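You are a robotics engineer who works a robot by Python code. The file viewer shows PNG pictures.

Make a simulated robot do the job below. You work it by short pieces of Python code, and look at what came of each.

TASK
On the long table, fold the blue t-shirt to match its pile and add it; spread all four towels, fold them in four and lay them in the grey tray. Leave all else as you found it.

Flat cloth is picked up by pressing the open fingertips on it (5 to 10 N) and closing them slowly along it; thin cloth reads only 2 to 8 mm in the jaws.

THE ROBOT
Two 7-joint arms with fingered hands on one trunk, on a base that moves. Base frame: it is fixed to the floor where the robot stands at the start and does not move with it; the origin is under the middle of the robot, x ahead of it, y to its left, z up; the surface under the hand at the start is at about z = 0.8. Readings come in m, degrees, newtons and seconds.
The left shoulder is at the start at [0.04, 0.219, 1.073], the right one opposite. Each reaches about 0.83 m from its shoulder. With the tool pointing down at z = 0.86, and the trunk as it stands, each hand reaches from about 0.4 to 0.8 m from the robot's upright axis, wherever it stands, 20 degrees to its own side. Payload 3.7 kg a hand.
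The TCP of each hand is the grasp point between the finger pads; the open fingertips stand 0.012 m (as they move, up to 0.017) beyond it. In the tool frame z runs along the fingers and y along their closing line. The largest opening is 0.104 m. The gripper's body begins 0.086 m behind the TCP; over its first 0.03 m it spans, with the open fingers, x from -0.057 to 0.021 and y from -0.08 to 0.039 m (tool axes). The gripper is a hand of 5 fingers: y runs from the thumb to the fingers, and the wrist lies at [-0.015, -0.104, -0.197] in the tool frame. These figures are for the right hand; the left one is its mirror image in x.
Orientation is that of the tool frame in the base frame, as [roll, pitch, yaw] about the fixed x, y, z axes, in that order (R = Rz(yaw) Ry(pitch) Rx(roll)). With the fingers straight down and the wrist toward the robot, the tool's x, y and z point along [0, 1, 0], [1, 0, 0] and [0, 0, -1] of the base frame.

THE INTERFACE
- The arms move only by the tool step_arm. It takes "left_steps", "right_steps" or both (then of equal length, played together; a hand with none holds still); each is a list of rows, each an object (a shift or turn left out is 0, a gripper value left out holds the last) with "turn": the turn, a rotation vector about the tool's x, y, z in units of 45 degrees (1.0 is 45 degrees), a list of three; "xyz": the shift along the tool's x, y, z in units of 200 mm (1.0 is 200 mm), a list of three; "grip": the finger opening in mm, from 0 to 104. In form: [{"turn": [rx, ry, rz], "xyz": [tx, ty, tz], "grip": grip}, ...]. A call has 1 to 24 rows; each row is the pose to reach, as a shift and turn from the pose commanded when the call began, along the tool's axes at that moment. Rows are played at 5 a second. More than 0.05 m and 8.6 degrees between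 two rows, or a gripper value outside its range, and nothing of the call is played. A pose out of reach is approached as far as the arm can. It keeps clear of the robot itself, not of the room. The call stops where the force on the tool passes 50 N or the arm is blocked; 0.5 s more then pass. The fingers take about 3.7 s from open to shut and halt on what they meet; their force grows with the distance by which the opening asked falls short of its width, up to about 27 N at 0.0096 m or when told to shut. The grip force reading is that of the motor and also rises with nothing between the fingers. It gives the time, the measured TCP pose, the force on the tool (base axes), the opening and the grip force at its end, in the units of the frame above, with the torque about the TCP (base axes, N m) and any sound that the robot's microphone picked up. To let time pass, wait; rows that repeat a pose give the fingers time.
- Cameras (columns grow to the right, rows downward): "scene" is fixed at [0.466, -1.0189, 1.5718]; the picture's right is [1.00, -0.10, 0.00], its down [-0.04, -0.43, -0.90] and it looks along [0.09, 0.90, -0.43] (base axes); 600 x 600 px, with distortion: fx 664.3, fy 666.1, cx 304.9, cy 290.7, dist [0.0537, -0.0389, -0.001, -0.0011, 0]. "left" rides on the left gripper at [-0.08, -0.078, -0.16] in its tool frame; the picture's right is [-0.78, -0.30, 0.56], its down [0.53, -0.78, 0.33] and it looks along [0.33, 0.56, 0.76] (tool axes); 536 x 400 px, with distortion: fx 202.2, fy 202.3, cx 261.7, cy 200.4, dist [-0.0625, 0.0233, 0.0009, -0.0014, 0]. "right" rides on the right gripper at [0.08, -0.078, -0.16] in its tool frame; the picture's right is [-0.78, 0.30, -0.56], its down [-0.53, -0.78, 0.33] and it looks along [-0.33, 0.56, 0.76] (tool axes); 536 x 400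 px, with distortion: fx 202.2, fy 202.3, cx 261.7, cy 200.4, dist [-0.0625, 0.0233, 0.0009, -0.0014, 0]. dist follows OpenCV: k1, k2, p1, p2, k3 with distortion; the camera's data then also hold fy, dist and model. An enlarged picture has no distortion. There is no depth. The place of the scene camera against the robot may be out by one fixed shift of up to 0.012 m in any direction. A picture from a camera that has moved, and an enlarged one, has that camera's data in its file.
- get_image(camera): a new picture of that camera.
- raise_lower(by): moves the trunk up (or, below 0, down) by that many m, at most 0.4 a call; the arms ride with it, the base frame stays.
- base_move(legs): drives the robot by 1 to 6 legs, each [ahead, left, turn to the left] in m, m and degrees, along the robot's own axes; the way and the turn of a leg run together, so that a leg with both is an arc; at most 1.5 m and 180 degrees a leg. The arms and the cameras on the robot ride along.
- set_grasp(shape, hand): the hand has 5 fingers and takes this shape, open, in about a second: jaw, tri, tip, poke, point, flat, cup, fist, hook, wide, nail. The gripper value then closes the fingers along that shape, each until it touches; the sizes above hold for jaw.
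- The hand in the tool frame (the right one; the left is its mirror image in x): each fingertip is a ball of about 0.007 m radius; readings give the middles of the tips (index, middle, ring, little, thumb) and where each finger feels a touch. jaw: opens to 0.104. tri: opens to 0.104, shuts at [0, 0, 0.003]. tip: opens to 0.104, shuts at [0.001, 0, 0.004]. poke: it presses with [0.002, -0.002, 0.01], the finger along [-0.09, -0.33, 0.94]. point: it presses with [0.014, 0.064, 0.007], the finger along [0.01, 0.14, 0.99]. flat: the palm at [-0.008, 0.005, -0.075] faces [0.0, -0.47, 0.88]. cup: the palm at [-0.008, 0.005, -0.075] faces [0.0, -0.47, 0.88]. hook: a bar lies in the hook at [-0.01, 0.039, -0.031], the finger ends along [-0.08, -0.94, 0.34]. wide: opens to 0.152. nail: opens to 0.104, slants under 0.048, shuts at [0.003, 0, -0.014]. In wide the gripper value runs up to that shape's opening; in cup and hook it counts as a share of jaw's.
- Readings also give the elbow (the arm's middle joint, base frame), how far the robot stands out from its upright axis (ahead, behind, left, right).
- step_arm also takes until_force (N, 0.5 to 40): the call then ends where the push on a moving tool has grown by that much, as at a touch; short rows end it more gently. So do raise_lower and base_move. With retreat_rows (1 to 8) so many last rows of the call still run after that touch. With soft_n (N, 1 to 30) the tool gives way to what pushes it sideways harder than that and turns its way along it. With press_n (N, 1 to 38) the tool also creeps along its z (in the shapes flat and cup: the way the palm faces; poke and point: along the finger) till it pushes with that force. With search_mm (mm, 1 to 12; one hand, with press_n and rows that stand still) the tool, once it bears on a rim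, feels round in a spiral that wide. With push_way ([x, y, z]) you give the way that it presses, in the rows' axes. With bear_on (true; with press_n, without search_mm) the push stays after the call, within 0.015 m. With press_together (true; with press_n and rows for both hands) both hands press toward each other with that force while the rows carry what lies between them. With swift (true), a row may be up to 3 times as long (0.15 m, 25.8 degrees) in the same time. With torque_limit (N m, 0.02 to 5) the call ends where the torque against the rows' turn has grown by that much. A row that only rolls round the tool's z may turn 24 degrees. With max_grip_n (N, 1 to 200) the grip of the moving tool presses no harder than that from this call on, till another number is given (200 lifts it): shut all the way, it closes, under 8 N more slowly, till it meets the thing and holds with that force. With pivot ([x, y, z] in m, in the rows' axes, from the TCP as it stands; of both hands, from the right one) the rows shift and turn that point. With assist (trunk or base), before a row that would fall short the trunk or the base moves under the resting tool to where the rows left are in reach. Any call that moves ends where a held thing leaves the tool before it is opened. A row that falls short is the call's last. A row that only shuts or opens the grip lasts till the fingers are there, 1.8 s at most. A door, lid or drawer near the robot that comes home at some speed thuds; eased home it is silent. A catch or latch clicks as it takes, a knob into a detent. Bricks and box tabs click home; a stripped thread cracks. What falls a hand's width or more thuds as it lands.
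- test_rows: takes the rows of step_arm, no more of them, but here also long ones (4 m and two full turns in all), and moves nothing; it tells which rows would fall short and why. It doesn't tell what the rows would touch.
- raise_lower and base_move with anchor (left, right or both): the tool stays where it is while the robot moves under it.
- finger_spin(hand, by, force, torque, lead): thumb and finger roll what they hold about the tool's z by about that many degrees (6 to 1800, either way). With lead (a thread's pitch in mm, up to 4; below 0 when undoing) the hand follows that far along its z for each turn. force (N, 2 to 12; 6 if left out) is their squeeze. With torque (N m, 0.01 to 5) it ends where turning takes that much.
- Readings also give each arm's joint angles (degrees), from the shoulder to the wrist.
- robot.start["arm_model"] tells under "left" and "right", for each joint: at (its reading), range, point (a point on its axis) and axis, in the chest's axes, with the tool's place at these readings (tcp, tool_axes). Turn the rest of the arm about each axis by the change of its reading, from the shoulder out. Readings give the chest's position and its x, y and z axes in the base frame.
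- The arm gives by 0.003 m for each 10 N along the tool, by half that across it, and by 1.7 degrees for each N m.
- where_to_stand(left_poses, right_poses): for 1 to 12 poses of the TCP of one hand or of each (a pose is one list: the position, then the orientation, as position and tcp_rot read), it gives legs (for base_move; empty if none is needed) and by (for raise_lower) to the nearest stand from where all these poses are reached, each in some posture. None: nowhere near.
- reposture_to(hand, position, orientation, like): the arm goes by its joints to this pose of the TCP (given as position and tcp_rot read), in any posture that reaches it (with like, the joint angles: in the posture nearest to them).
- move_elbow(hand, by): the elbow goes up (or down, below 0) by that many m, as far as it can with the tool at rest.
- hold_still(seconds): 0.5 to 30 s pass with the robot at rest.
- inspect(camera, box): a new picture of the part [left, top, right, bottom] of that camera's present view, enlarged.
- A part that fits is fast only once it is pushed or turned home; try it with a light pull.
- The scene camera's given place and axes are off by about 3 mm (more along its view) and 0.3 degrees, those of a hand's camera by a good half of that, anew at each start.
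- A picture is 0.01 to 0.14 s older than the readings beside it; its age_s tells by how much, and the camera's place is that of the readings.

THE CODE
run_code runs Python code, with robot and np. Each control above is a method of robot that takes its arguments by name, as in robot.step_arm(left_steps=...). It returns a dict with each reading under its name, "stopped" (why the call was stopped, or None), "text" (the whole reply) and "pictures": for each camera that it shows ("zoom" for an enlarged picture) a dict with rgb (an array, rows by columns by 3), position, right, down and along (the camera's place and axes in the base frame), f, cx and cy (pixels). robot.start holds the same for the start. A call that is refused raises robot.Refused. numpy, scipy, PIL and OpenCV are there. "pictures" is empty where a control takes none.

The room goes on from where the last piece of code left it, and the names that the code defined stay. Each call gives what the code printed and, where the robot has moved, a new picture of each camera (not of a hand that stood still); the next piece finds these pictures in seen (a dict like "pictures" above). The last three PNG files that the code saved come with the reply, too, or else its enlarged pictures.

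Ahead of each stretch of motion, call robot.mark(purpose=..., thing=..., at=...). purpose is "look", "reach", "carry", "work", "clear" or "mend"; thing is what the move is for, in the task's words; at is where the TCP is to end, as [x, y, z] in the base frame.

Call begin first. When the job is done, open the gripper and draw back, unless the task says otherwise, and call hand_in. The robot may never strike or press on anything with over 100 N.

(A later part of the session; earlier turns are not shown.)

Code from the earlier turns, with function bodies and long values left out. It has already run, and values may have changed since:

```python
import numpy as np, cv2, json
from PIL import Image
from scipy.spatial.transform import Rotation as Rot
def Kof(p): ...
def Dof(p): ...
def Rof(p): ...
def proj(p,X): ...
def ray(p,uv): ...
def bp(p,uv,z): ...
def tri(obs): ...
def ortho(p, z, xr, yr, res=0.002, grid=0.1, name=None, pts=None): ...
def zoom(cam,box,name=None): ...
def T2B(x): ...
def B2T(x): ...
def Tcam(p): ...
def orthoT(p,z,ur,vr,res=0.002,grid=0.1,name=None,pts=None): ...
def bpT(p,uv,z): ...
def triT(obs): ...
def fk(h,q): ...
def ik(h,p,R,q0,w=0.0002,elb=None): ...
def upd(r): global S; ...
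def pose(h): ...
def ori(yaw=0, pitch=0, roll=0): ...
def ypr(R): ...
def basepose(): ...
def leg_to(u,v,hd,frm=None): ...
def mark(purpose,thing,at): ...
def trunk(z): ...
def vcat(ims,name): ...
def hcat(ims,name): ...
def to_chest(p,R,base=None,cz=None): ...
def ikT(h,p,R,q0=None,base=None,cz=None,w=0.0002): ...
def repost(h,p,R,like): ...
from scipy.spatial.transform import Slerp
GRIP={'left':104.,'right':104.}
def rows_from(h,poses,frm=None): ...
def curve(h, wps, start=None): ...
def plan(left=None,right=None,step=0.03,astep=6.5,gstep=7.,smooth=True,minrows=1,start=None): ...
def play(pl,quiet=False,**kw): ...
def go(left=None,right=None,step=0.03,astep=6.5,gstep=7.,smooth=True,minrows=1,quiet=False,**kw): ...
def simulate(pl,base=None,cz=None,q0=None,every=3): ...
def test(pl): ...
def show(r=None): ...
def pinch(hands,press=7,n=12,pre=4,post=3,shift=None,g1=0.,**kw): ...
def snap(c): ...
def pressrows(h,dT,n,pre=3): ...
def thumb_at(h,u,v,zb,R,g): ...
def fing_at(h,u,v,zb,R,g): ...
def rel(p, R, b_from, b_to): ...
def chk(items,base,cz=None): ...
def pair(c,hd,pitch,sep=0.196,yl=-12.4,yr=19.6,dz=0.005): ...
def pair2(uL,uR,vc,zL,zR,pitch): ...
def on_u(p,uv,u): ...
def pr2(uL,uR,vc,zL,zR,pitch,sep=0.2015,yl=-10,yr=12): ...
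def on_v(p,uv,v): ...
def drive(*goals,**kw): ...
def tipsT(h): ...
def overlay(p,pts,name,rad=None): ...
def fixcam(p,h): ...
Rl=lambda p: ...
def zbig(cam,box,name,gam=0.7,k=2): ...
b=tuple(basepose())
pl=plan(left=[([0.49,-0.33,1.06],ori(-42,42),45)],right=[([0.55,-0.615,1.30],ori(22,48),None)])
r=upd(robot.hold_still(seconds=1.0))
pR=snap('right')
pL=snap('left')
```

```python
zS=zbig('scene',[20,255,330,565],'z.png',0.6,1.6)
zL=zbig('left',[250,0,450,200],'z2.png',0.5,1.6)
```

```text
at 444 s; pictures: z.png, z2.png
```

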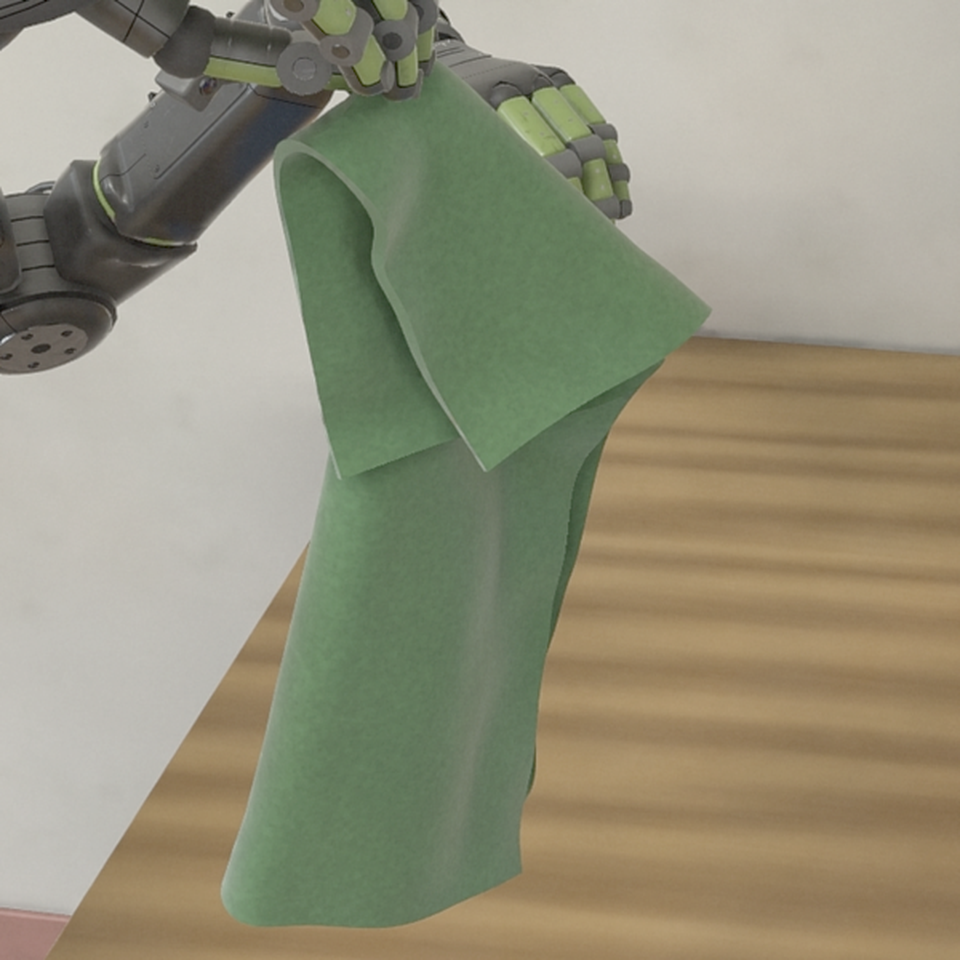

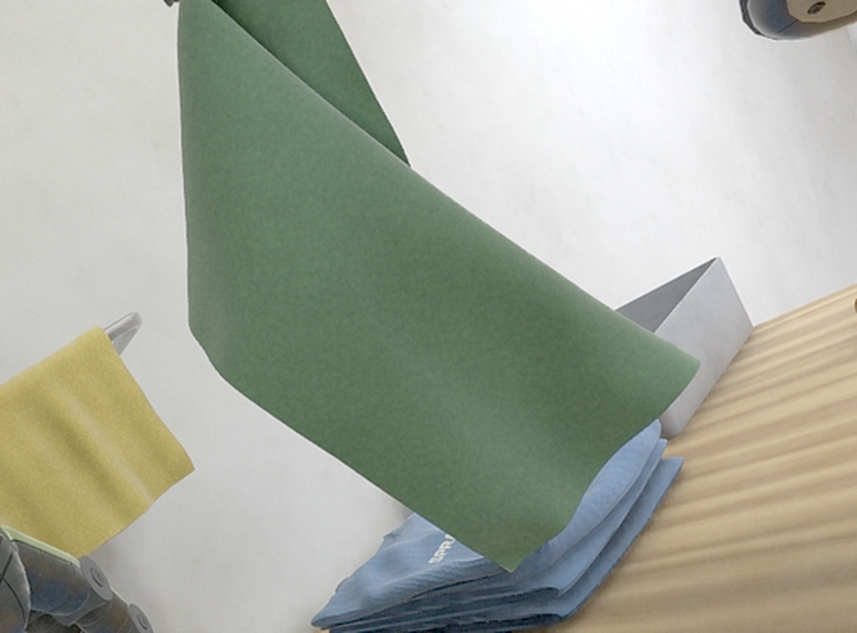

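```python
zSl=fixcam(zS,'left')
k=1.6
for nm,a,b_ in [('fold bottom',(226,900),(698,366)),('left far corner',(530,792),(513,572))]:
    print(nm,triT([(zSl,np.array(a)/k),(zL,np.array(b_)/k)]))
for v in (-0.28,-0.31,-0.34):
    print(v,'fold edge',np.round(on_v(zSl,np.array([[226,900],[245,790],[280,640]])/k,v),3),'Rcorner',np.round(on_v(zSl,np.array([[521,872]])/k,v),3))
    print('   left cam',np.round(on_v(zL,np.array([[698,364],[600,302],[500,226]])/k,v),3))
b=tuple(basepose())
for hd in (0,-15,-30,-45):
    chk([('left',np.array([0.40,-0.30,1.02]),ori(90+hd,0,-90)),('left',np.array([0.40,-0.30,1.12]),ori(90+hd,0,-90))],b)
```

```text
fold bottom (array([ 0.3863, -0.3785,  0.9997]), [0.0027, 0.0027])
left far corner (array([ 0.4607, -0.2771,  0.9609]), [0.0061, 0.0061])
-0.28 fold edge [[ 0.33  -0.28   0.89 ]
 [ 0.347 -0.28   0.953]
 [ 0.372 -0.28   1.033]] Rcorner [[ 0.461 -0.28   0.925]]
   left cam [[ 0.344 -0.28   1.033]
 [ 0.361 -0.28   1.072]
 [ 0.378 -0.28   1.118]]
-0.31 fold edge [[ 0.348 -0.31   0.924]
 [ 0.364 -0.31   0.984]
 [ 0.388 -0.31   1.06 ]] Rcorner [[ 0.473 -0.31   0.957]]
   left cam [[ 0.356 -0.31   1.023]
 [ 0.375 -0.31   1.066]
 [ 0.394 -0.31   1.117]]
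-0.34 fold edge [[ 0.366 -0.34   0.958]
 [ 0.382 -0.34   1.014]
 [ 0.404 -0.34   1.086]] Rcorner [[ 0.484 -0.34   0.988]]
   left cam [[ 0.368 -0.34   1.014]
 [ 0.389 -0.34   1.06 ]
 [ 0.409 -0.34   1.116]]
l rel [ 0.42  0.01 -0.17] [ 89.8  -0.  -90. ] [  17   -6  -67  104  -84 -108  152] elb [ 0.12 -0.15  0.89] elb rel [ 0.14  0.17 -0.3 ] wr rel [ 0.22 -0.09 -0.18] 
l rel [ 0.42  0.01 -0.07] [ 89.8  -0.  -90. ] [  30  -11  -67  113  -82 -115  134] elb [ 0.18 -0.17  0.93] elb rel [ 0.2   0.14 -0.26] wr rel [ 0.22 -0.09 -0.08] 
l rel [ 0.42  0.01 -0.17] [ 74.8  -0.  -90. ] [  2  -3 -58 116 -85 -81 149] elb [ 0.04 -0.13  0.87] elb rel [ 0.06  0.19 -0.31] wr rel [ 0.2  -0.04 -0.18] 
l rel [ 0.42  0.01 -0.07] [ 74.8  -0.  -90. ] [  25   -4  -65  125  -73 -102  133] elb [ 0.16 -0.13  0.91] elb rel [ 0.18  0.18 -0.28] wr rel [ 0.2  -0.04 -0.08] 
l rel [ 0.42  0.01 -0.17] [ 59.8  -0.  -90. ] [ -6   1 -49 126 -74 -59 144] elb [-0.   -0.1   0.87] elb rel [ 0.02  0.21 -0.32] wr rel [ 0.2   0.02 -0.18] 
l rel [ 0.42  0.01 -0.07] [ 59.8  -0.  -90. ] [ 13  -1 -56 136 -62 -81 126] elb [ 0.1  -0.12  0.88] elb rel [ 0.12  0.2  -0.31] wr rel [ 0.2   0.02 -0.08] 
l rel [ 0.42  0.01 -0.17] [ 44.8  -0.  -90. ] [-27 -23 -22 132  -8 -21  68] elb [-0.1  -0.22  0.92] elb rel [-0.07  0.09 -0.27] wr rel [ 0.21  0.08 -0.18] 
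l rel [ 0.42  0.01 -0.07] [ 44.8  -0.  -90. ] [-10 -18 -33 142 -30 -50  89] elb [-0.01 -0.2   0.89] elb rel [ 0.01  0.11 -0.3 ] wr rel [ 0.21  0.08 -0.08]
at 444 s; pictures: none, as the robot has not moved
```

```python
pl=plan(left=[([0.44,-0.13,1.085],ori(18,20,-48),48),([0.445,-0.23,1.095],ori(72,0,-90),50)],
        right=[([0.56,-0.29,1.345],ori(5,52),None),([0.62,-0.25,1.37],ori(-12,55),None)])
simulate(pl,every=3);test(pl)
```

```text
l 0 [ 0.406 -0.046  1.063] [  0  38  27 126  87 -63 -24] elb [0.04 0.11 0.94] 
l 3 [ 0.419 -0.068  1.07 ] [  4  34  23 130  74 -63  -3] elb [0.05 0.09 0.93] 
l 6 [ 0.433 -0.099  1.079] [ 10  27  16 135  55 -70  23] elb [0.09 0.06 0.92] 
l 9 [ 0.441 -0.136  1.086] [ 14  15   8 141  33 -80  48] elb [ 0.11 -0.01  0.9 ] 
l 12 [ 0.443 -0.173  1.091] [  5   2  -7 144  -2 -64  68] elb [ 0.06 -0.08  0.88] ERR 0.004 0.3
l 15 [ 0.445 -0.203  1.094] [ -6 -18 -19 140 -33 -49  80] elb [ 0.01 -0.2   0.89] 
l 18 [ 0.445 -0.224  1.095] [ -9 -23 -28 133 -62 -45 109] elb [-0.01 -0.22  0.9 ] 
l 19 [ 0.445 -0.23   1.095] [ -8 -23 -31 130 -70 -47 118] elb [-0.   -0.23  0.9 ] 
r 0 [ 0.471 -0.322  1.304] [ 78  16 -39 123  24 -93  44] elb [ 0.32 -0.61  1.14] 
r 3 [ 0.499 -0.313  1.317] [ 82  15 -42 117  19 -91  46] elb [ 0.33 -0.6   1.16] 
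r 6 [ 0.532 -0.302  1.333] [ 85  10 -46 108  13 -90  48] elb [ 0.34 -0.57  1.18] 
r 9 [ 0.565 -0.288  1.347] [ 89   5 -50  97   5 -90  50] elb [ 0.34 -0.54  1.2 ] 
r 12 [ 0.591 -0.273  1.358] [ 92   0 -53  85   0 -89  53] elb [ 0.34 -0.51  1.22] 
r 15 [ 0.608 -0.261  1.366] [ 95  -5 -55  76  -4 -88  55] elb [ 0.33 -0.48  1.23] 
r 18 [ 0.618 -0.252  1.369] [ 97  -9 -56  68  -7 -88  57] elb [ 0.33 -0.46  1.24] 
r 19 [ 0.62 -0.25  1.37] [ 98 -10 -57  66  -7 -88  58] elb [ 0.33 -0.46  1.24] 
left hand would fall short: row 12, 13, 14, 15, 16, 17 (row 12: joint 4 at its end (1 is at the shoulder); short by 0.01 m and 6.0 degrees; another posture of the arm reaches the last pose; with assist the robot looks for a place from which the rows are in reach)
left fingertips at the last pose, as now bent (base frame): [[0.396, -0.307, 1.101], [0.396, -0.307, 1.084], [0.394, -0.303, 1.068], [0.384, -0.296, 1.052], [0.364, -0.356, 1.095]]
right fingertips at the last pose, as now bent (base frame): [[0.553, -0.388, 1.376], [0.544, -0.403, 1.375], [0.533, -0.415, 1.374], [0.518, -0.426, 1.382], [0.54, -0.388, 1.365]]
at 446 s; pictures: scene
```

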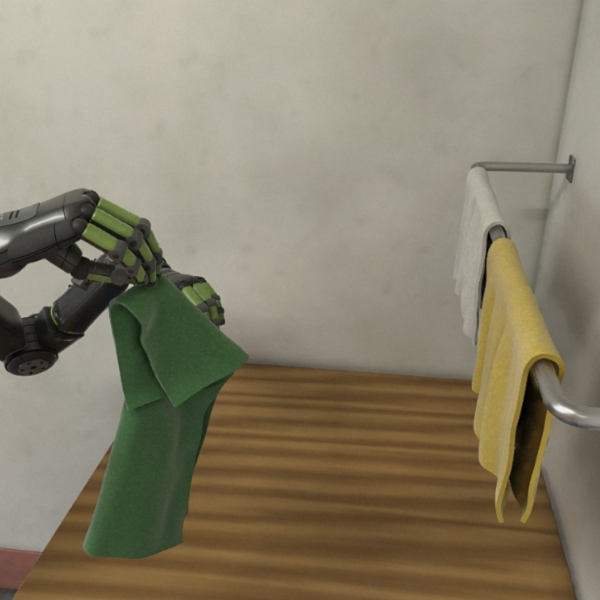

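```python
pl=plan(left=[([0.485,-0.10,1.045],ori(18,20,-48),48),([0.495,-0.235,1.045],ori(72,0,-90),50)],
        right=[([0.58,-0.295,1.32],ori(5,50),None),([0.65,-0.255,1.33],ori(-12,52),None)])
simulate(pl,every=3);test(pl)
```

```text
l 0 [ 0.411 -0.042  1.059] [  1  37  27 125  88 -64 -25] elb [0.04 0.11 0.94] 
l 3 [ 0.438 -0.053  1.053] [  5  34  22 124  76 -62  -9] elb [0.06 0.09 0.93] 
l 6 [ 0.469 -0.074  1.048] [ 10  26  16 125  58 -65  13] elb [0.09 0.05 0.91] 
l 9 [ 0.486 -0.106  1.045] [ 13  12  12 128  37 -71  36] elb [ 0.11 -0.02  0.89] 
l 12 [ 0.492 -0.148  1.045] [  4 -13   7 132  12 -55  42] elb [ 0.06 -0.16  0.88] 
l 15 [ 0.494 -0.19   1.045] [ -4 -23  -7 128 -22 -35  71] elb [ 0.02 -0.22  0.9 ] 
l 18 [ 0.495 -0.225  1.045] [ -5 -23 -20 120 -64 -36 118] elb [ 0.01 -0.22  0.9 ] 
l 19 [ 0.495 -0.235  1.045] [ -4 -23 -23 117 -74 -40 129] elb [ 0.02 -0.22  0.9 ] 
r 0 [ 0.473 -0.322  1.302] [ 78  17 -39 123  24 -92  44] elb [ 0.32 -0.61  1.14] 
r 3 [ 0.506 -0.315  1.308] [ 79  14 -42 116  18 -90  45] elb [ 0.33 -0.6   1.15] 
r 6 [ 0.547 -0.306  1.315] [ 82  11 -45 107  12 -88  46] elb [ 0.33 -0.57  1.16] 
r 9 [ 0.586 -0.293  1.321] [ 86   6 -51  95   6 -87  51] elb [ 0.34 -0.55  1.18] 
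r 12 [ 0.617 -0.279  1.326] [ 90   1 -55  83   1 -85  55] elb [ 0.34 -0.52  1.2 ] 
r 15 [ 0.637 -0.267  1.328] [ 93  -4 -57  72  -3 -85  57] elb [ 0.33 -0.49  1.22] 
r 18 [ 0.648 -0.258  1.33 ] [ 95  -8 -58  65  -5 -84  60] elb [ 0.33 -0.47  1.23] 
r 19 [ 0.65  -0.255  1.33 ] [ 95 -10 -58  62  -6 -84  60] elb [ 0.33 -0.46  1.23] 
every row is in reach
left fingertips at the last pose, as now bent (base frame): [[0.443, -0.323, 1.051], [0.443, -0.323, 1.034], [0.441, -0.32, 1.018], [0.431, -0.312, 1.002], [0.412, -0.373, 1.045]]
right fingertips at the last pose, as now bent (base frame): [[0.581, -0.4, 1.336], [0.572, -0.415, 1.335], [0.561, -0.427, 1.334], [0.547, -0.438, 1.342], [0.568, -0.4, 1.325]]
at 447 s; pictures: scene
```

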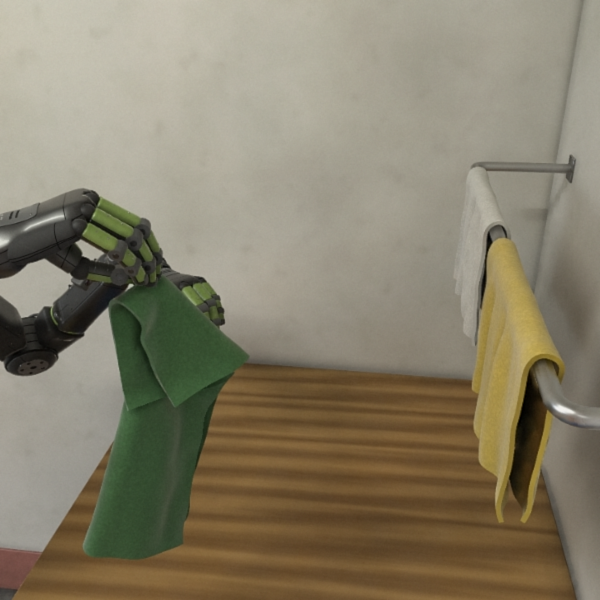

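```python
pl=plan(left=[([0.485,-0.08,1.045],ori(18,20,-48),48),([0.495,-0.20,1.045],ori(76,0,-90),50)],
        right=[([0.575,-0.28,1.32],ori(5,50),None),([0.64,-0.225,1.33],ori(-12,52),None)])
mark('mend','green towel',[0.495,-0.20,1.045])
r=play(pl); r=upd(robot.hold_still(seconds=1.0))
pL=snap('left');pS=snap('scene')
zS=zbig('scene',[170,220,480,530],'z.png',0.6,1.6)
zL=zbig('left',[180,60,460,340],'z2.png',0.6,1.6)
```

```text
| stops so far: 1
L [ 0.4946 -0.2004  1.045 ] [ 75.9  -0.  -90.1] F [-0.3 -1.1 -0.6] open 0.0493 gf 0.1 q [  8   1 -35 120 -66 -67 142] elb [ 0.08 -0.1   0.88]
R [ 0.6388 -0.2249  1.3305] [-11.9  51.8  -0. ] F [-0.9 -0.4 -0.6] open 0.0053 gf 10.0 q [104 -11 -72  59   7 -85  70] elb [ 0.32 -0.45  1.27]
t 453.1 base [-0.021 -0.314  0.2  ] chest z 1.1903 out [0.67, 0.32, 0.29, 0.28]
at 455 s; pictures: scene, right, left, z.png, z2.png
```

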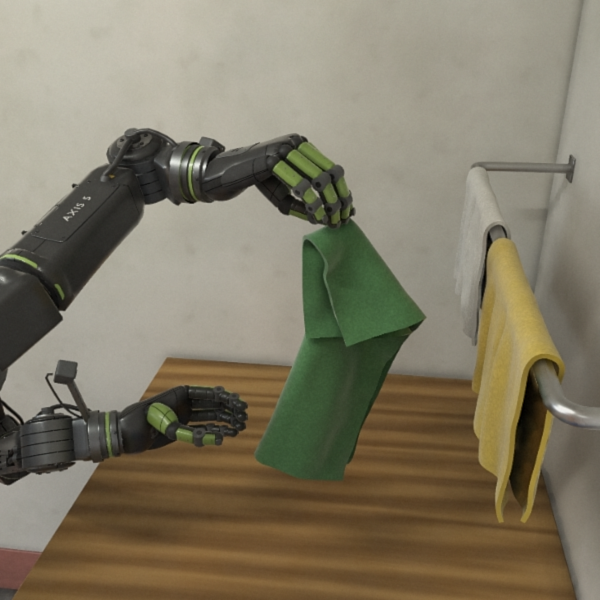

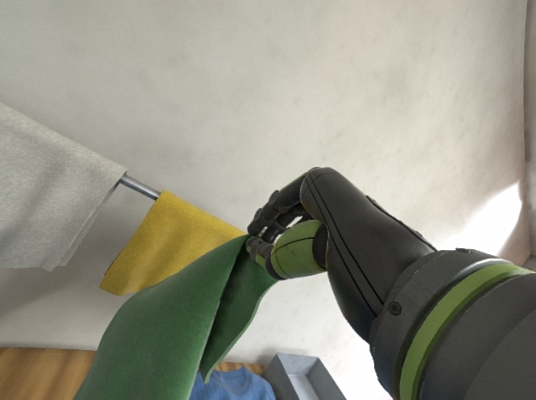

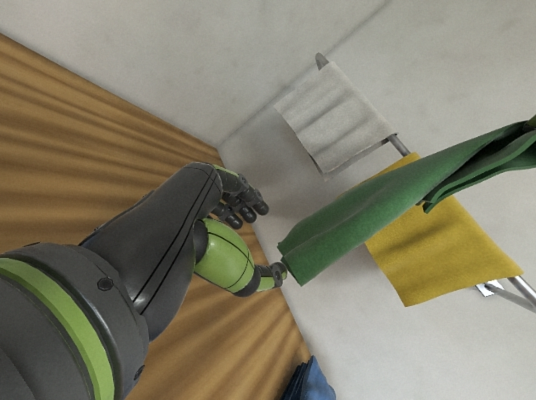

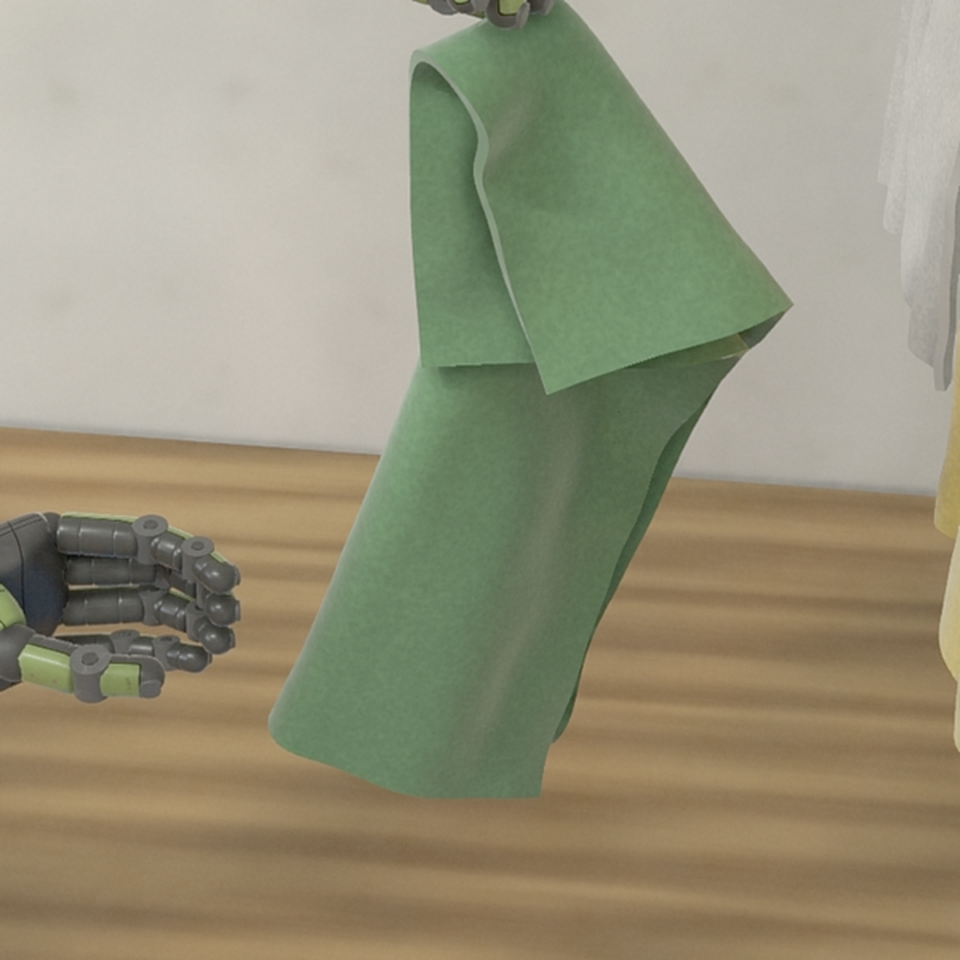

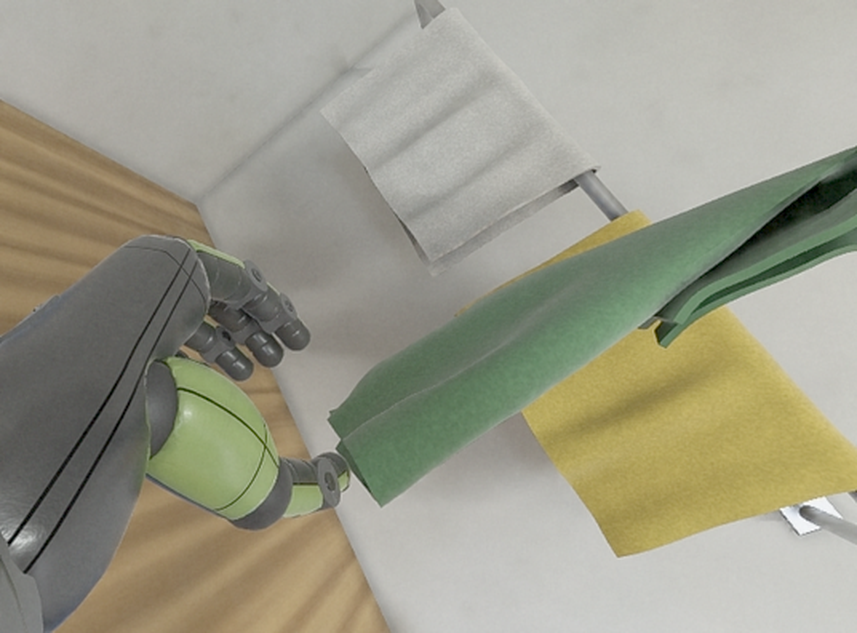

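```python
zSl=fixcam(zS,'left')
A,e=triT([(zSl,np.array([269,722])/k),(zL,np.array([360,474])/k)]);print(A,e)
Cn,e=triT([(zSl,np.array([553,742])/k),(zL,np.array([328,416])/k)]);print('left corner',Cn,e)
print('tube sides',on_u(zL,np.array([[340,442],[381,505],[440,375],[470,445]])/k,A[0]+0.012))
print('spine',on_v(zSl,np.array([[300,645],[345,540],[410,395]])/k,A[1]))
print(tipsT('left'))
```

```text
[ 0.5433 -0.2388  1.0322] [0.0006, 0.0006]
left corner [ 0.6527 -0.1877  0.9881] [0.0034, 0.0034]
tube sides [[ 0.5553 -0.2189  1.0256]
 [ 0.5553 -0.2566  1.0306]
 [ 0.5553 -0.2135  1.0917]
 [ 0.5553 -0.2492  1.0864]]
spine [[ 0.5566 -0.2388  1.0705]
 [ 0.5752 -0.2388  1.1211]
 [ 0.6001 -0.2388  1.1864]]
[[ 0.5064 -0.1701  1.0513]
 [ 0.5068 -0.1699  1.0347]
 [ 0.5023 -0.1688  1.017 ]
 [ 0.4912 -0.1631  1.0025]
 [ 0.4898 -0.2316  1.0445]]
at 455 s; pictures: none, as the robot has not moved
```

```python
def hs(h,hd,down=0):
    s=1 if h=='left' else -1
    return Rot.from_euler('z',hd,degrees=True).as_matrix()@Rot.from_euler('y',down,degrees=True).as_matrix()@ori(90*s,0,-90*s)
Rg=hs('left',-6,17)
pl=plan(left=[([0.52,-0.231,1.064],hs('left',-9,12),62),([0.580,-0.235,1.051],Rg,62)],step=0.015)
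simulate(pl,every=2);test(pl)
```

```text
l 0 [ 0.499 -0.209  1.051] [ 10  -2 -36 118 -65 -70 137] elb [ 0.09 -0.12  0.88] 
l 2 [ 0.514 -0.228  1.063] [ 16 -10 -35 114 -65 -77 127] elb [ 0.12 -0.16  0.9 ] 
l 4 [ 0.541 -0.234  1.063] [ 22 -14 -32 107 -64 -80 124] elb [ 0.15 -0.18  0.91] 
l 6 [ 0.569 -0.235  1.056] [ 26 -15 -30 100 -63 -80 125] elb [ 0.17 -0.19  0.92] 
l 7 [ 0.58  -0.235  1.051] [ 27 -16 -29  97 -63 -80 126] elb [ 0.17 -0.19  0.93] 
every row is in reach
left fingertips at the last pose, as now bent (base frame): [[0.524, -0.338, 1.056], [0.519, -0.336, 1.04], [0.511, -0.333, 1.026], [0.496, -0.326, 1.014], [0.499, -0.397, 1.05]]
at 456 s; pictures: scene
```

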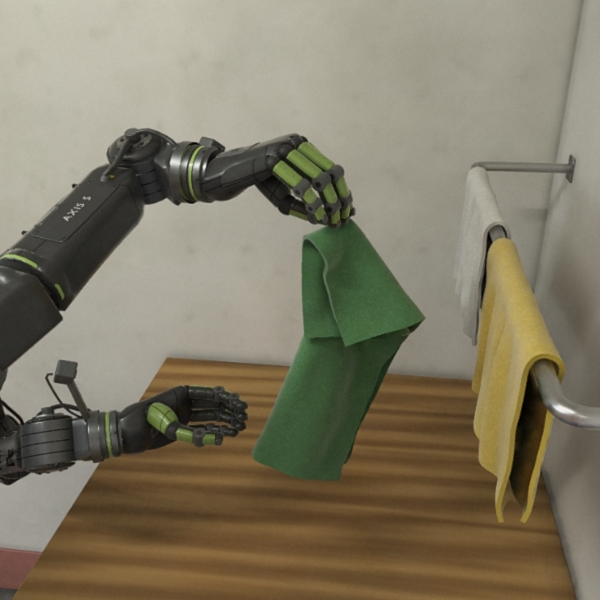

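```python
mark('mend','green towel',[0.58,-0.235,1.051])
r=play(pl)
zS=zbig('scene',[200,340,380,520],'z.png',0.6,1.2)
zL=zbig('left',[190,140,370,320],'z2.png',0.6,1.4)
```

```text
| stops so far: 1
L [ 0.5799 -0.2351  1.0508] [ 84.2  -0.2 -73. ] F [-0.7 -0.7 -0.3] open 0.0612 gf 0.1 q [ 38  -1 -46  98 -47 -97 137] elb [ 0.23 -0.11  0.95]
R [ 0.64   -0.2254  1.3301] [-11.7  51.8  -0.2] F [-0.7 -0.4 -0.7] open 0.0053 gf 10.0 q [104 -11 -72  59   7 -85  70] elb [ 0.32 -0.45  1.27]
t 457.6 base [-0.021 -0.314  0.2  ] chest z 1.1895 out [0.68, 0.32, 0.28, 0.28]
at 458 s; pictures: scene, left, z.png, z2.png
```

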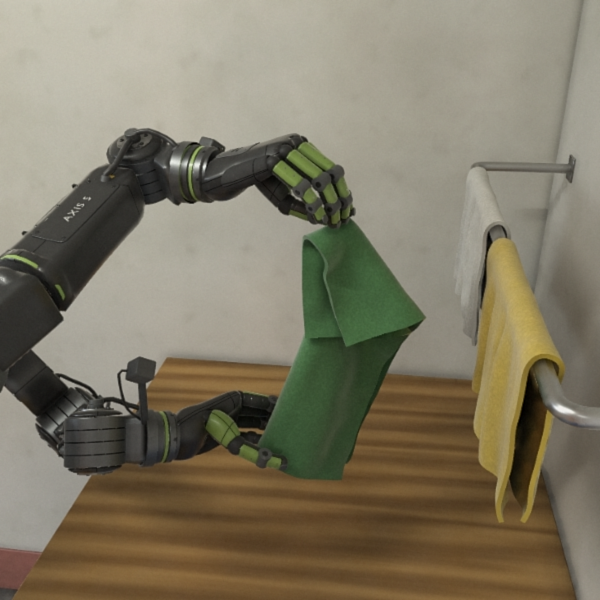

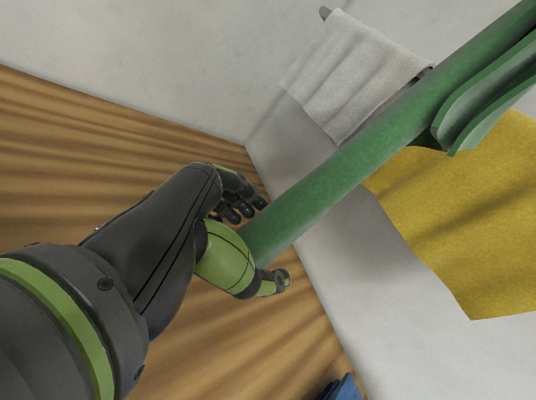

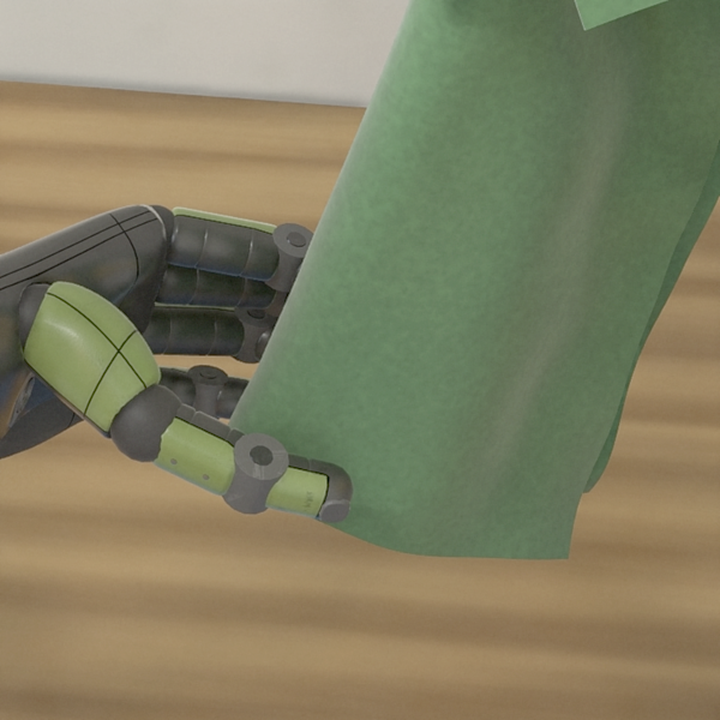

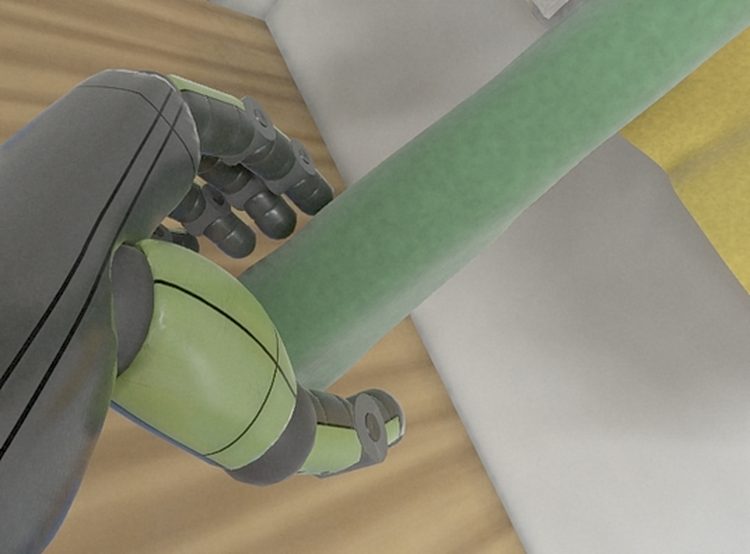

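```python
def closeg(h,g1=0.,gstep=6.,post=3,**kw):
    g0=GRIP[h];n=int(np.ceil(abs(g0-g1)/gstep))
    rows=[{'grip':float(g0+(g1-g0)*i/n)} for i in range(1,n+1)]+[{'grip':float(g1)}]*post
    GRIP[h]=g1;r=upd(robot.step_arm(**{h+'_steps':rows},**kw));return r
def sl(R0,R1,f): return Slerp([0,1],Rot.from_matrix([R0,R1]))(f).as_matrix()
r=closeg('left',max_grip_n=12);show(r)
RL1=ori(-5,30);RL0=pose('left')[1]
pl=plan(left=[([0.56,-0.16,1.04],sl(RL0,RL1,0.38),None),([0.55,-0.125,1.03],sl(RL0,RL1,0.72),None),([0.55,-0.12,1.01],RL1,None)],
        right=[([0.60,-0.31,1.27],ori(-6,46),None),([0.565,-0.38,1.15],ori(0,38),None),([0.54,-0.408,1.028],ori(5,30),None)],step=0.025)
print(np.round([np.linalg.norm(a[0]-b_[0]) for a,b_ in zip(pl['left'],pl['right'])],3))
simulate(pl,every=4);test(pl)
```

```text
| left_mean force: [-1.0, -0.79, -0.58]
  | right_mean force: [-0.61, -0.33, -0.67]
  | stops so far: 1
L [ 0.5795 -0.2351  1.0511] [ 84.1  -0.2 -73. ] F [-0.8 -0.9 -0.5] open 0.0115 gf 11.6 q [ 38  -1 -46  98 -47 -97 137] elb [ 0.23 -0.11  0.95]
R [ 0.6398 -0.2253  1.3302] [-11.7  51.8  -0.2] F [-0.5 -0.5 -0.7] open 0.0053 gf 10.3 q [104 -11 -72  59   7 -85  70] elb [ 0.32 -0.45  1.27]
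t 461.8 base [-0.021 -0.314  0.2  ] chest z 1.1895 out [0.68, 0.32, 0.28, 0.28]
[0.283 0.28  0.278 0.277 0.276 0.277 0.278 0.279 0.28  0.282 0.282 0.282 0.284 0.285 0.287 0.288 0.289]
l 0 [ 0.577 -0.225  1.05 ] [ 38   2 -46 100 -45 -95 134] elb [ 0.23 -0.09  0.95] 
l 4 [ 0.565 -0.177  1.043] [ 37  19 -46 113 -32 -89 117] elb [ 0.21 -0.    0.95] 
l 8 [ 0.553 -0.135  1.035] [ 39  38 -46 121 -11 -77  96] elb [0.19 0.09 1.  ] 
l 12 [ 0.55  -0.122  1.023] [ 46  48 -50 120   6 -67  75] elb [0.19 0.13 1.04] 
l 16 [ 0.55 -0.12  1.01] [ 52  50 -55 118  16 -63  60] elb [0.19 0.14 1.06] 
r 0 [ 0.635 -0.236  1.326] [103  -8 -71  63   7 -86  69] elb [ 0.32 -0.47  1.26] 
r 4 [ 0.611 -0.286  1.293] [ 98   5 -70  84  11 -91  69] elb [ 0.33 -0.54  1.24] 
r 8 [ 0.579 -0.354  1.208] [ 88  22 -69 106  15 -91  70] elb [ 0.32 -0.63  1.19] 
r 12 [ 0.554 -0.395  1.101] [ 77  34 -72 117  16 -83  73] elb [ 0.29 -0.69  1.13] 
r 16 [ 0.54  -0.408  1.028] [ 70  39 -75 118  13 -76  74] elb [ 0.26 -0.72  1.11] 
every row is in reach
left fingertips at the last pose, as now bent (base frame): [[0.516, -0.257, 1.013], [0.52, -0.24, 1.014], [0.523, -0.224, 1.014], [0.522, -0.208, 1.026], [0.502, -0.247, 1.008]]
right fingertips at the last pose, as now bent (base frame): [[0.439, -0.519, 1.028], [0.436, -0.536, 1.029], [0.428, -0.551, 1.029], [0.421, -0.566, 1.041], [0.424, -0.522, 1.024]]
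at 462 s; pictures: scene, left
```

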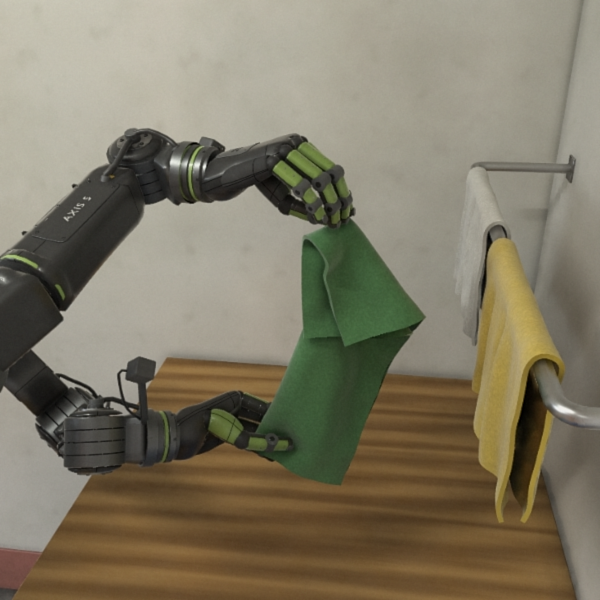

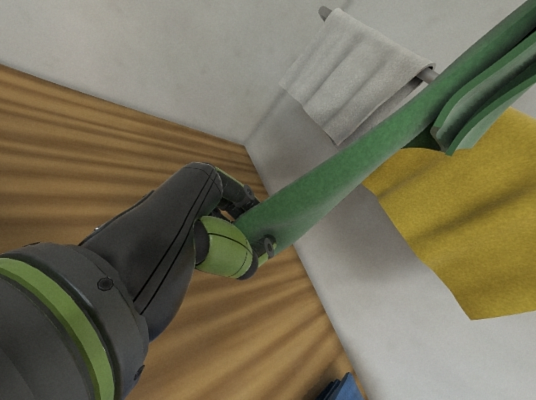

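```python
mark('mend','green towel',[0.54,-0.37,1.028])
pl=plan(left=[([0.56,-0.145,1.04],sl(RL0,RL1,0.38),None),([0.55,-0.097,1.03],sl(RL0,RL1,0.72),None),([0.55,-0.08,1.01],RL1,None)],
        right=[([0.60,-0.295,1.27],ori(-6,46),None),([0.565,-0.352,1.15],ori(0,38),None),([0.54,-0.369,1.028],ori(5,30),None)],step=0.022,astep=5)
r=play(pl)
pL=snap('left');pR=snap('right')
zS=zbig('scene',[150,380,370,600],'z.png',0.6,1.2)
```

```text
| stops so far: 1
L [ 0.5501 -0.0798  1.0101] [-5.2 30.1  0.2] F [-0.3 -0.5 -0.2] open 0.0098 gf 12.1 q [ 49  57 -52 118  19 -57  58] elb [0.17 0.17 1.08]
R [ 0.5412 -0.3683  1.0273] [ 4.9 30.4 -0.2] F [-0.2 -0.   0.1] open 0.0053 gf 10.2 q [ 76  33 -83 116  13 -80  80] elb [ 0.29 -0.69  1.12]
t 466.3 base [-0.021 -0.314  0.2  ] chest z 1.1893 out [0.6, 0.32, 0.56, 0.44]
at 466 s; pictures: scene, right, left, z.png
```

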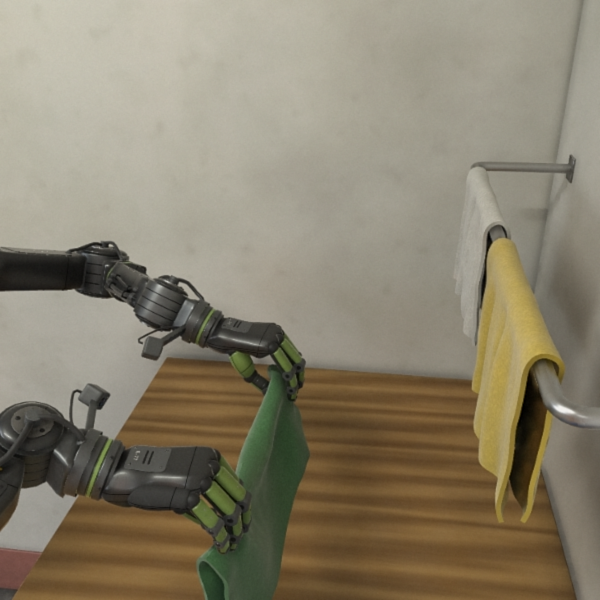

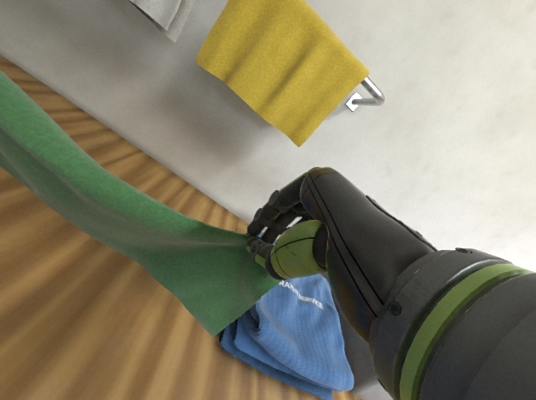

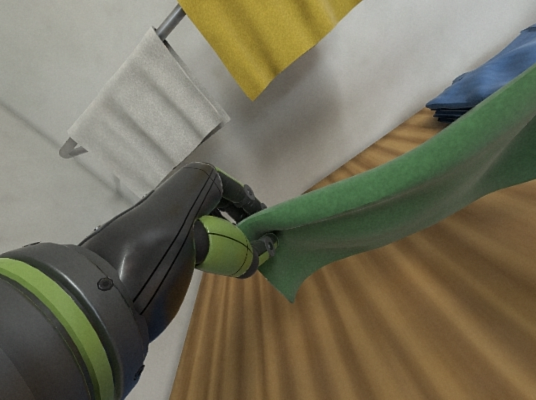

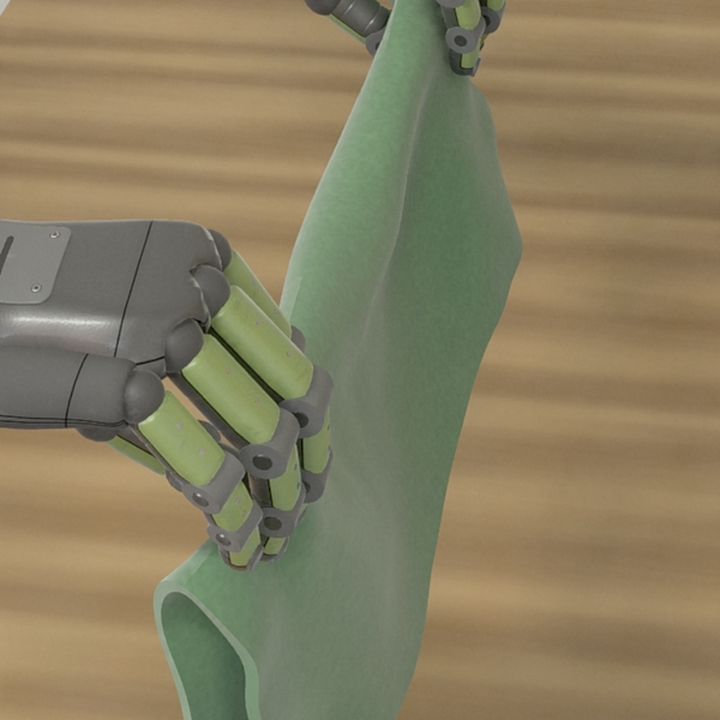

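```python
mark('mend','green towel',[0.425,-0.372,0.822])
Lw=[(0.55,0.94,32),(0.515,0.885,36),(0.475,0.848,40),(0.445,0.828,42)]
Rw=[(0.54,0.957,32),(0.503,0.897,36),(0.458,0.85,40),(0.425,0.823,42)]
r=go(left=[([u,-0.075,z],ori(-5,p),None) for u,z,p in Lw],right=[([u,-0.372,z],ori(5,p),None) for u,z,p in Rw],step=0.018)
pL=snap('left');pR=snap('right')
I1=orthoT(pL,0.806,(0.35,0.65),(-0.45,0.0),0.0008,0.05);I2=orthoT(pR,0.80,(0.35,0.65),(-0.5,-0.05),0.0008,0.05);hcat([I1,I2],'o1.png')
```

```text
| stops so far: 1
L [ 0.4448 -0.0759  0.8289] [-4.9 41.8 -0.1] F [-0.1 -0.8  0.2] open 0.0098 gf 11.8 q [  1  54 -44 116 -51 -42  98] elb [0.04 0.16 0.99]
R [ 0.4237 -0.3707  0.8237] [ 4.9 41.8  0.4] F [-0.4 -0.2  0.4] open 0.0053 gf 10.0 q [  45   33 -103  113  -41  -84  104] elb [ 0.21 -0.69  0.99]
t 469.6 base [-0.021 -0.314  0.2  ] chest z 1.1898 out [0.49, 0.32, 0.55, 0.44]
at 470 s; pictures: scene, right, left, o1.png
```

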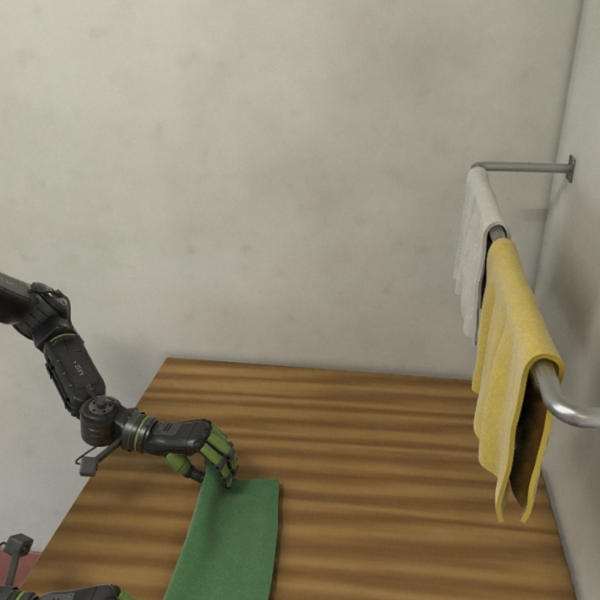

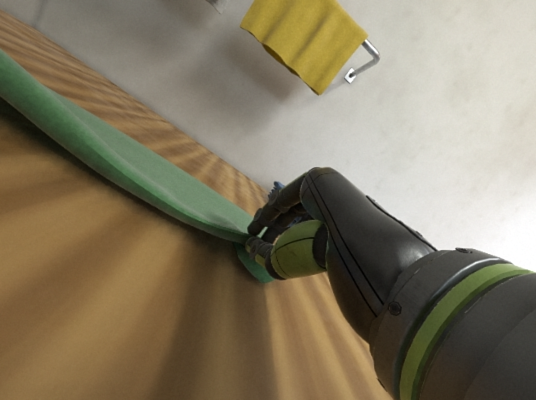

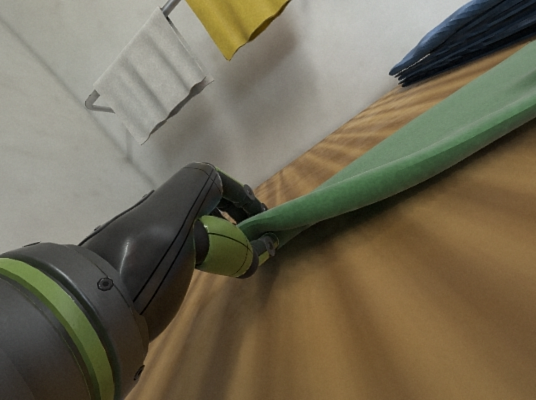

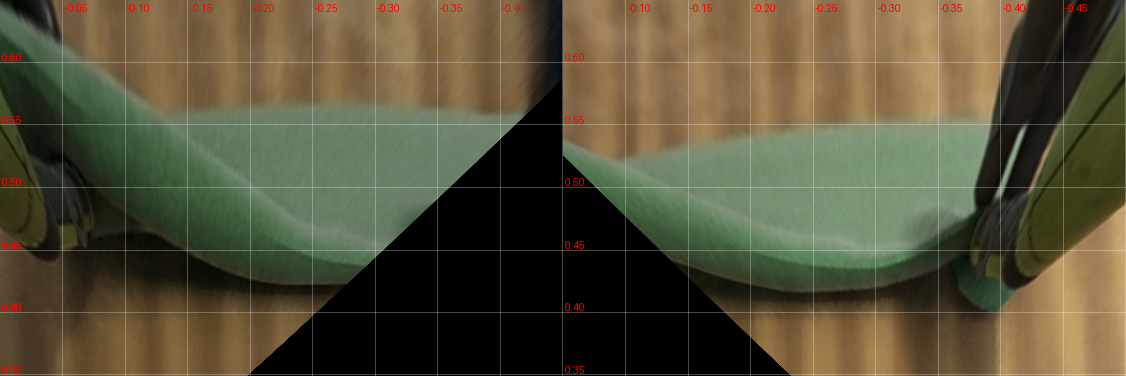

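```python
mark('clear','green towel',[0.385,-0.372,0.87])
GRIP['left']=10.;GRIP['right']=6.
r=go(left=[([0.44,-0.075,0.834],ori(-5,42),30),([0.412,-0.075,0.842],ori(-5,40),38),([0.385,-0.072,0.865],ori(-6,34),40)],
     right=[([0.423,-0.372,0.828],ori(5,42),26),([0.405,-0.373,0.838],ori(5,40),38),([0.39,-0.374,0.855],ori(6,34),40)],step=0.012,gstep=5,max_grip_n=200)
zoom('right',[130,130,370,350],'z.png');zoom('left',[170,130,410,350],'z2.png')
```

```text
| stops so far: 1
L [ 0.3846 -0.0719  0.8644] [-5.8 34.   0.1] F [-0.3 -0.5  0. ] open 0.0403 gf 0.0 q [ -2  67 -44 132 -36 -50  92] elb [0.03 0.19 1.05]
R [ 0.3898 -0.3749  0.8553] [ 6.  34.1 -0.1] F [ 0.  -0.2  0.1] open 0.0392 gf 0.3 q [  47   36 -101  126  -31  -89   96] elb [ 0.21 -0.7   1.01]
t 472.2 base [-0.021 -0.314  0.2  ] chest z 1.1903 out [0.45, 0.32, 0.58, 0.45]
at 472 s; pictures: scene, right, left, z.png, z2.png
```

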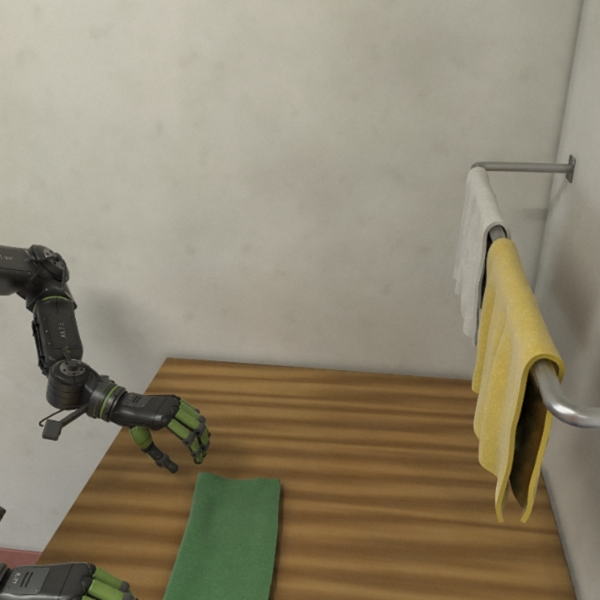

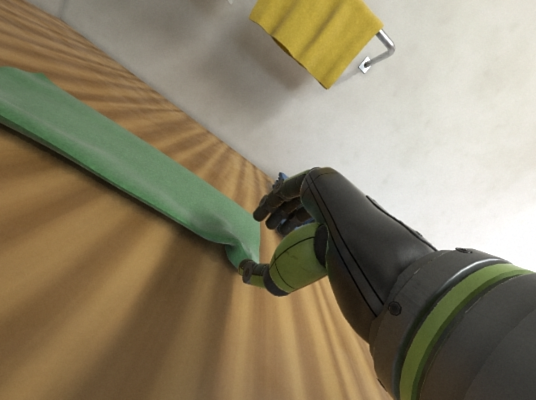

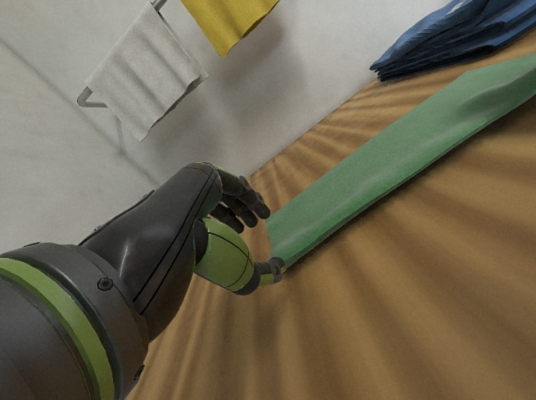

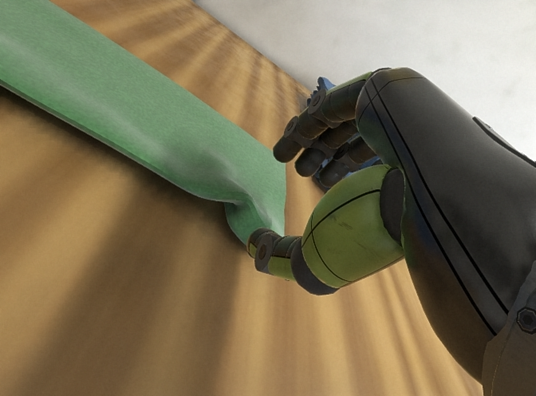

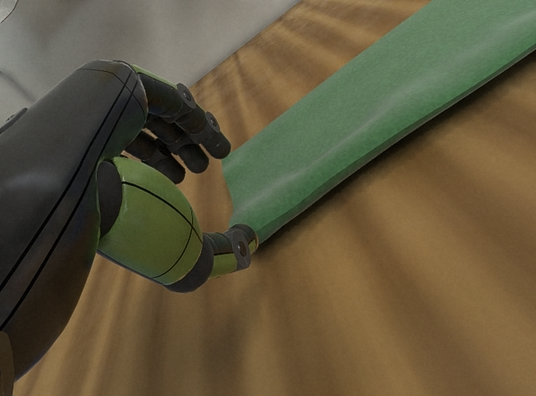

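```python
mark('reach','green towel',[0.485,-0.24,0.95])
pl=plan(left=[([0.39,-0.05,0.92],ori(-12,20),40),([0.42,0.02,0.97],ori(-25,8),40)],
        right=[([0.42,-0.345,0.92],ori(35,15),55),([0.48,-0.27,0.96],ori(70,0),76)])
simulate(pl,every=4)
r=play(pl)
pL=snap('left');pR=snap('right')
I1=orthoT(pL,0.806,(0.35,0.65),(-0.47,0.03),0.0008,0.05);I2=orthoT(pR,0.80,(0.35,0.65),(-0.47,0.03),0.0008,0.05);hcat([I1,I2],'o1.png')
```

```text
l 0 [ 0.385 -0.071  0.871] [  0  68 -44 134 -31 -50  89] elb [0.03 0.2  1.06] 
l 4 [ 0.388 -0.056  0.91 ] [ 12  79 -43 138   1 -46  75] elb [0.05 0.22 1.12] 
l 8 [ 0.405 -0.013  0.953] [ 23  87 -36 129  52 -37  36] elb [0.04 0.22 1.17] 
l 11 [0.42 0.02 0.97] [ 27  86 -33 119  78 -42   9] elb [0.05 0.22 1.17] 
r 0 [ 0.392 -0.373  0.864] [  50   38 -100  128  -26  -85   93] elb [ 0.22 -0.71  1.02] 
r 4 [ 0.413 -0.352  0.911] [ 70  43 -97 129  12 -61  76] elb [ 0.25 -0.73  1.11] 
r 8 [ 0.454 -0.304  0.948] [ 81  33 -89 106  66 -48  22] elb [ 0.29 -0.69  1.15] 
r 11 [ 0.48 -0.27  0.96] [ 81  22 -84  88  85 -55  -5] elb [ 0.32 -0.63  1.15] 
  | stops so far: 1
L [0.4203 0.0204 0.97  ] [-25.3   8.2  -0.1] F [-0.2 -0.  -0.5] open 0.0403 gf 0.1 q [ 30  88 -37 120  78 -40  10] elb [0.05 0.22 1.18]
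R [ 0.4807 -0.2693  0.9593] [69.8 -0.1 -0.2] F [ 0.5 -0.1  1.3] open 0.0759 gf 0.1 q [  94   22 -103   89   98  -42   -5] elb [ 0.32 -0.63  1.21]
t 475.2 base [-0.021 -0.314  0.2  ] chest z 1.1912 out [0.56, 0.32, 0.6, 0.38]
at 475 s; pictures: scene, right, left, o1.png
```

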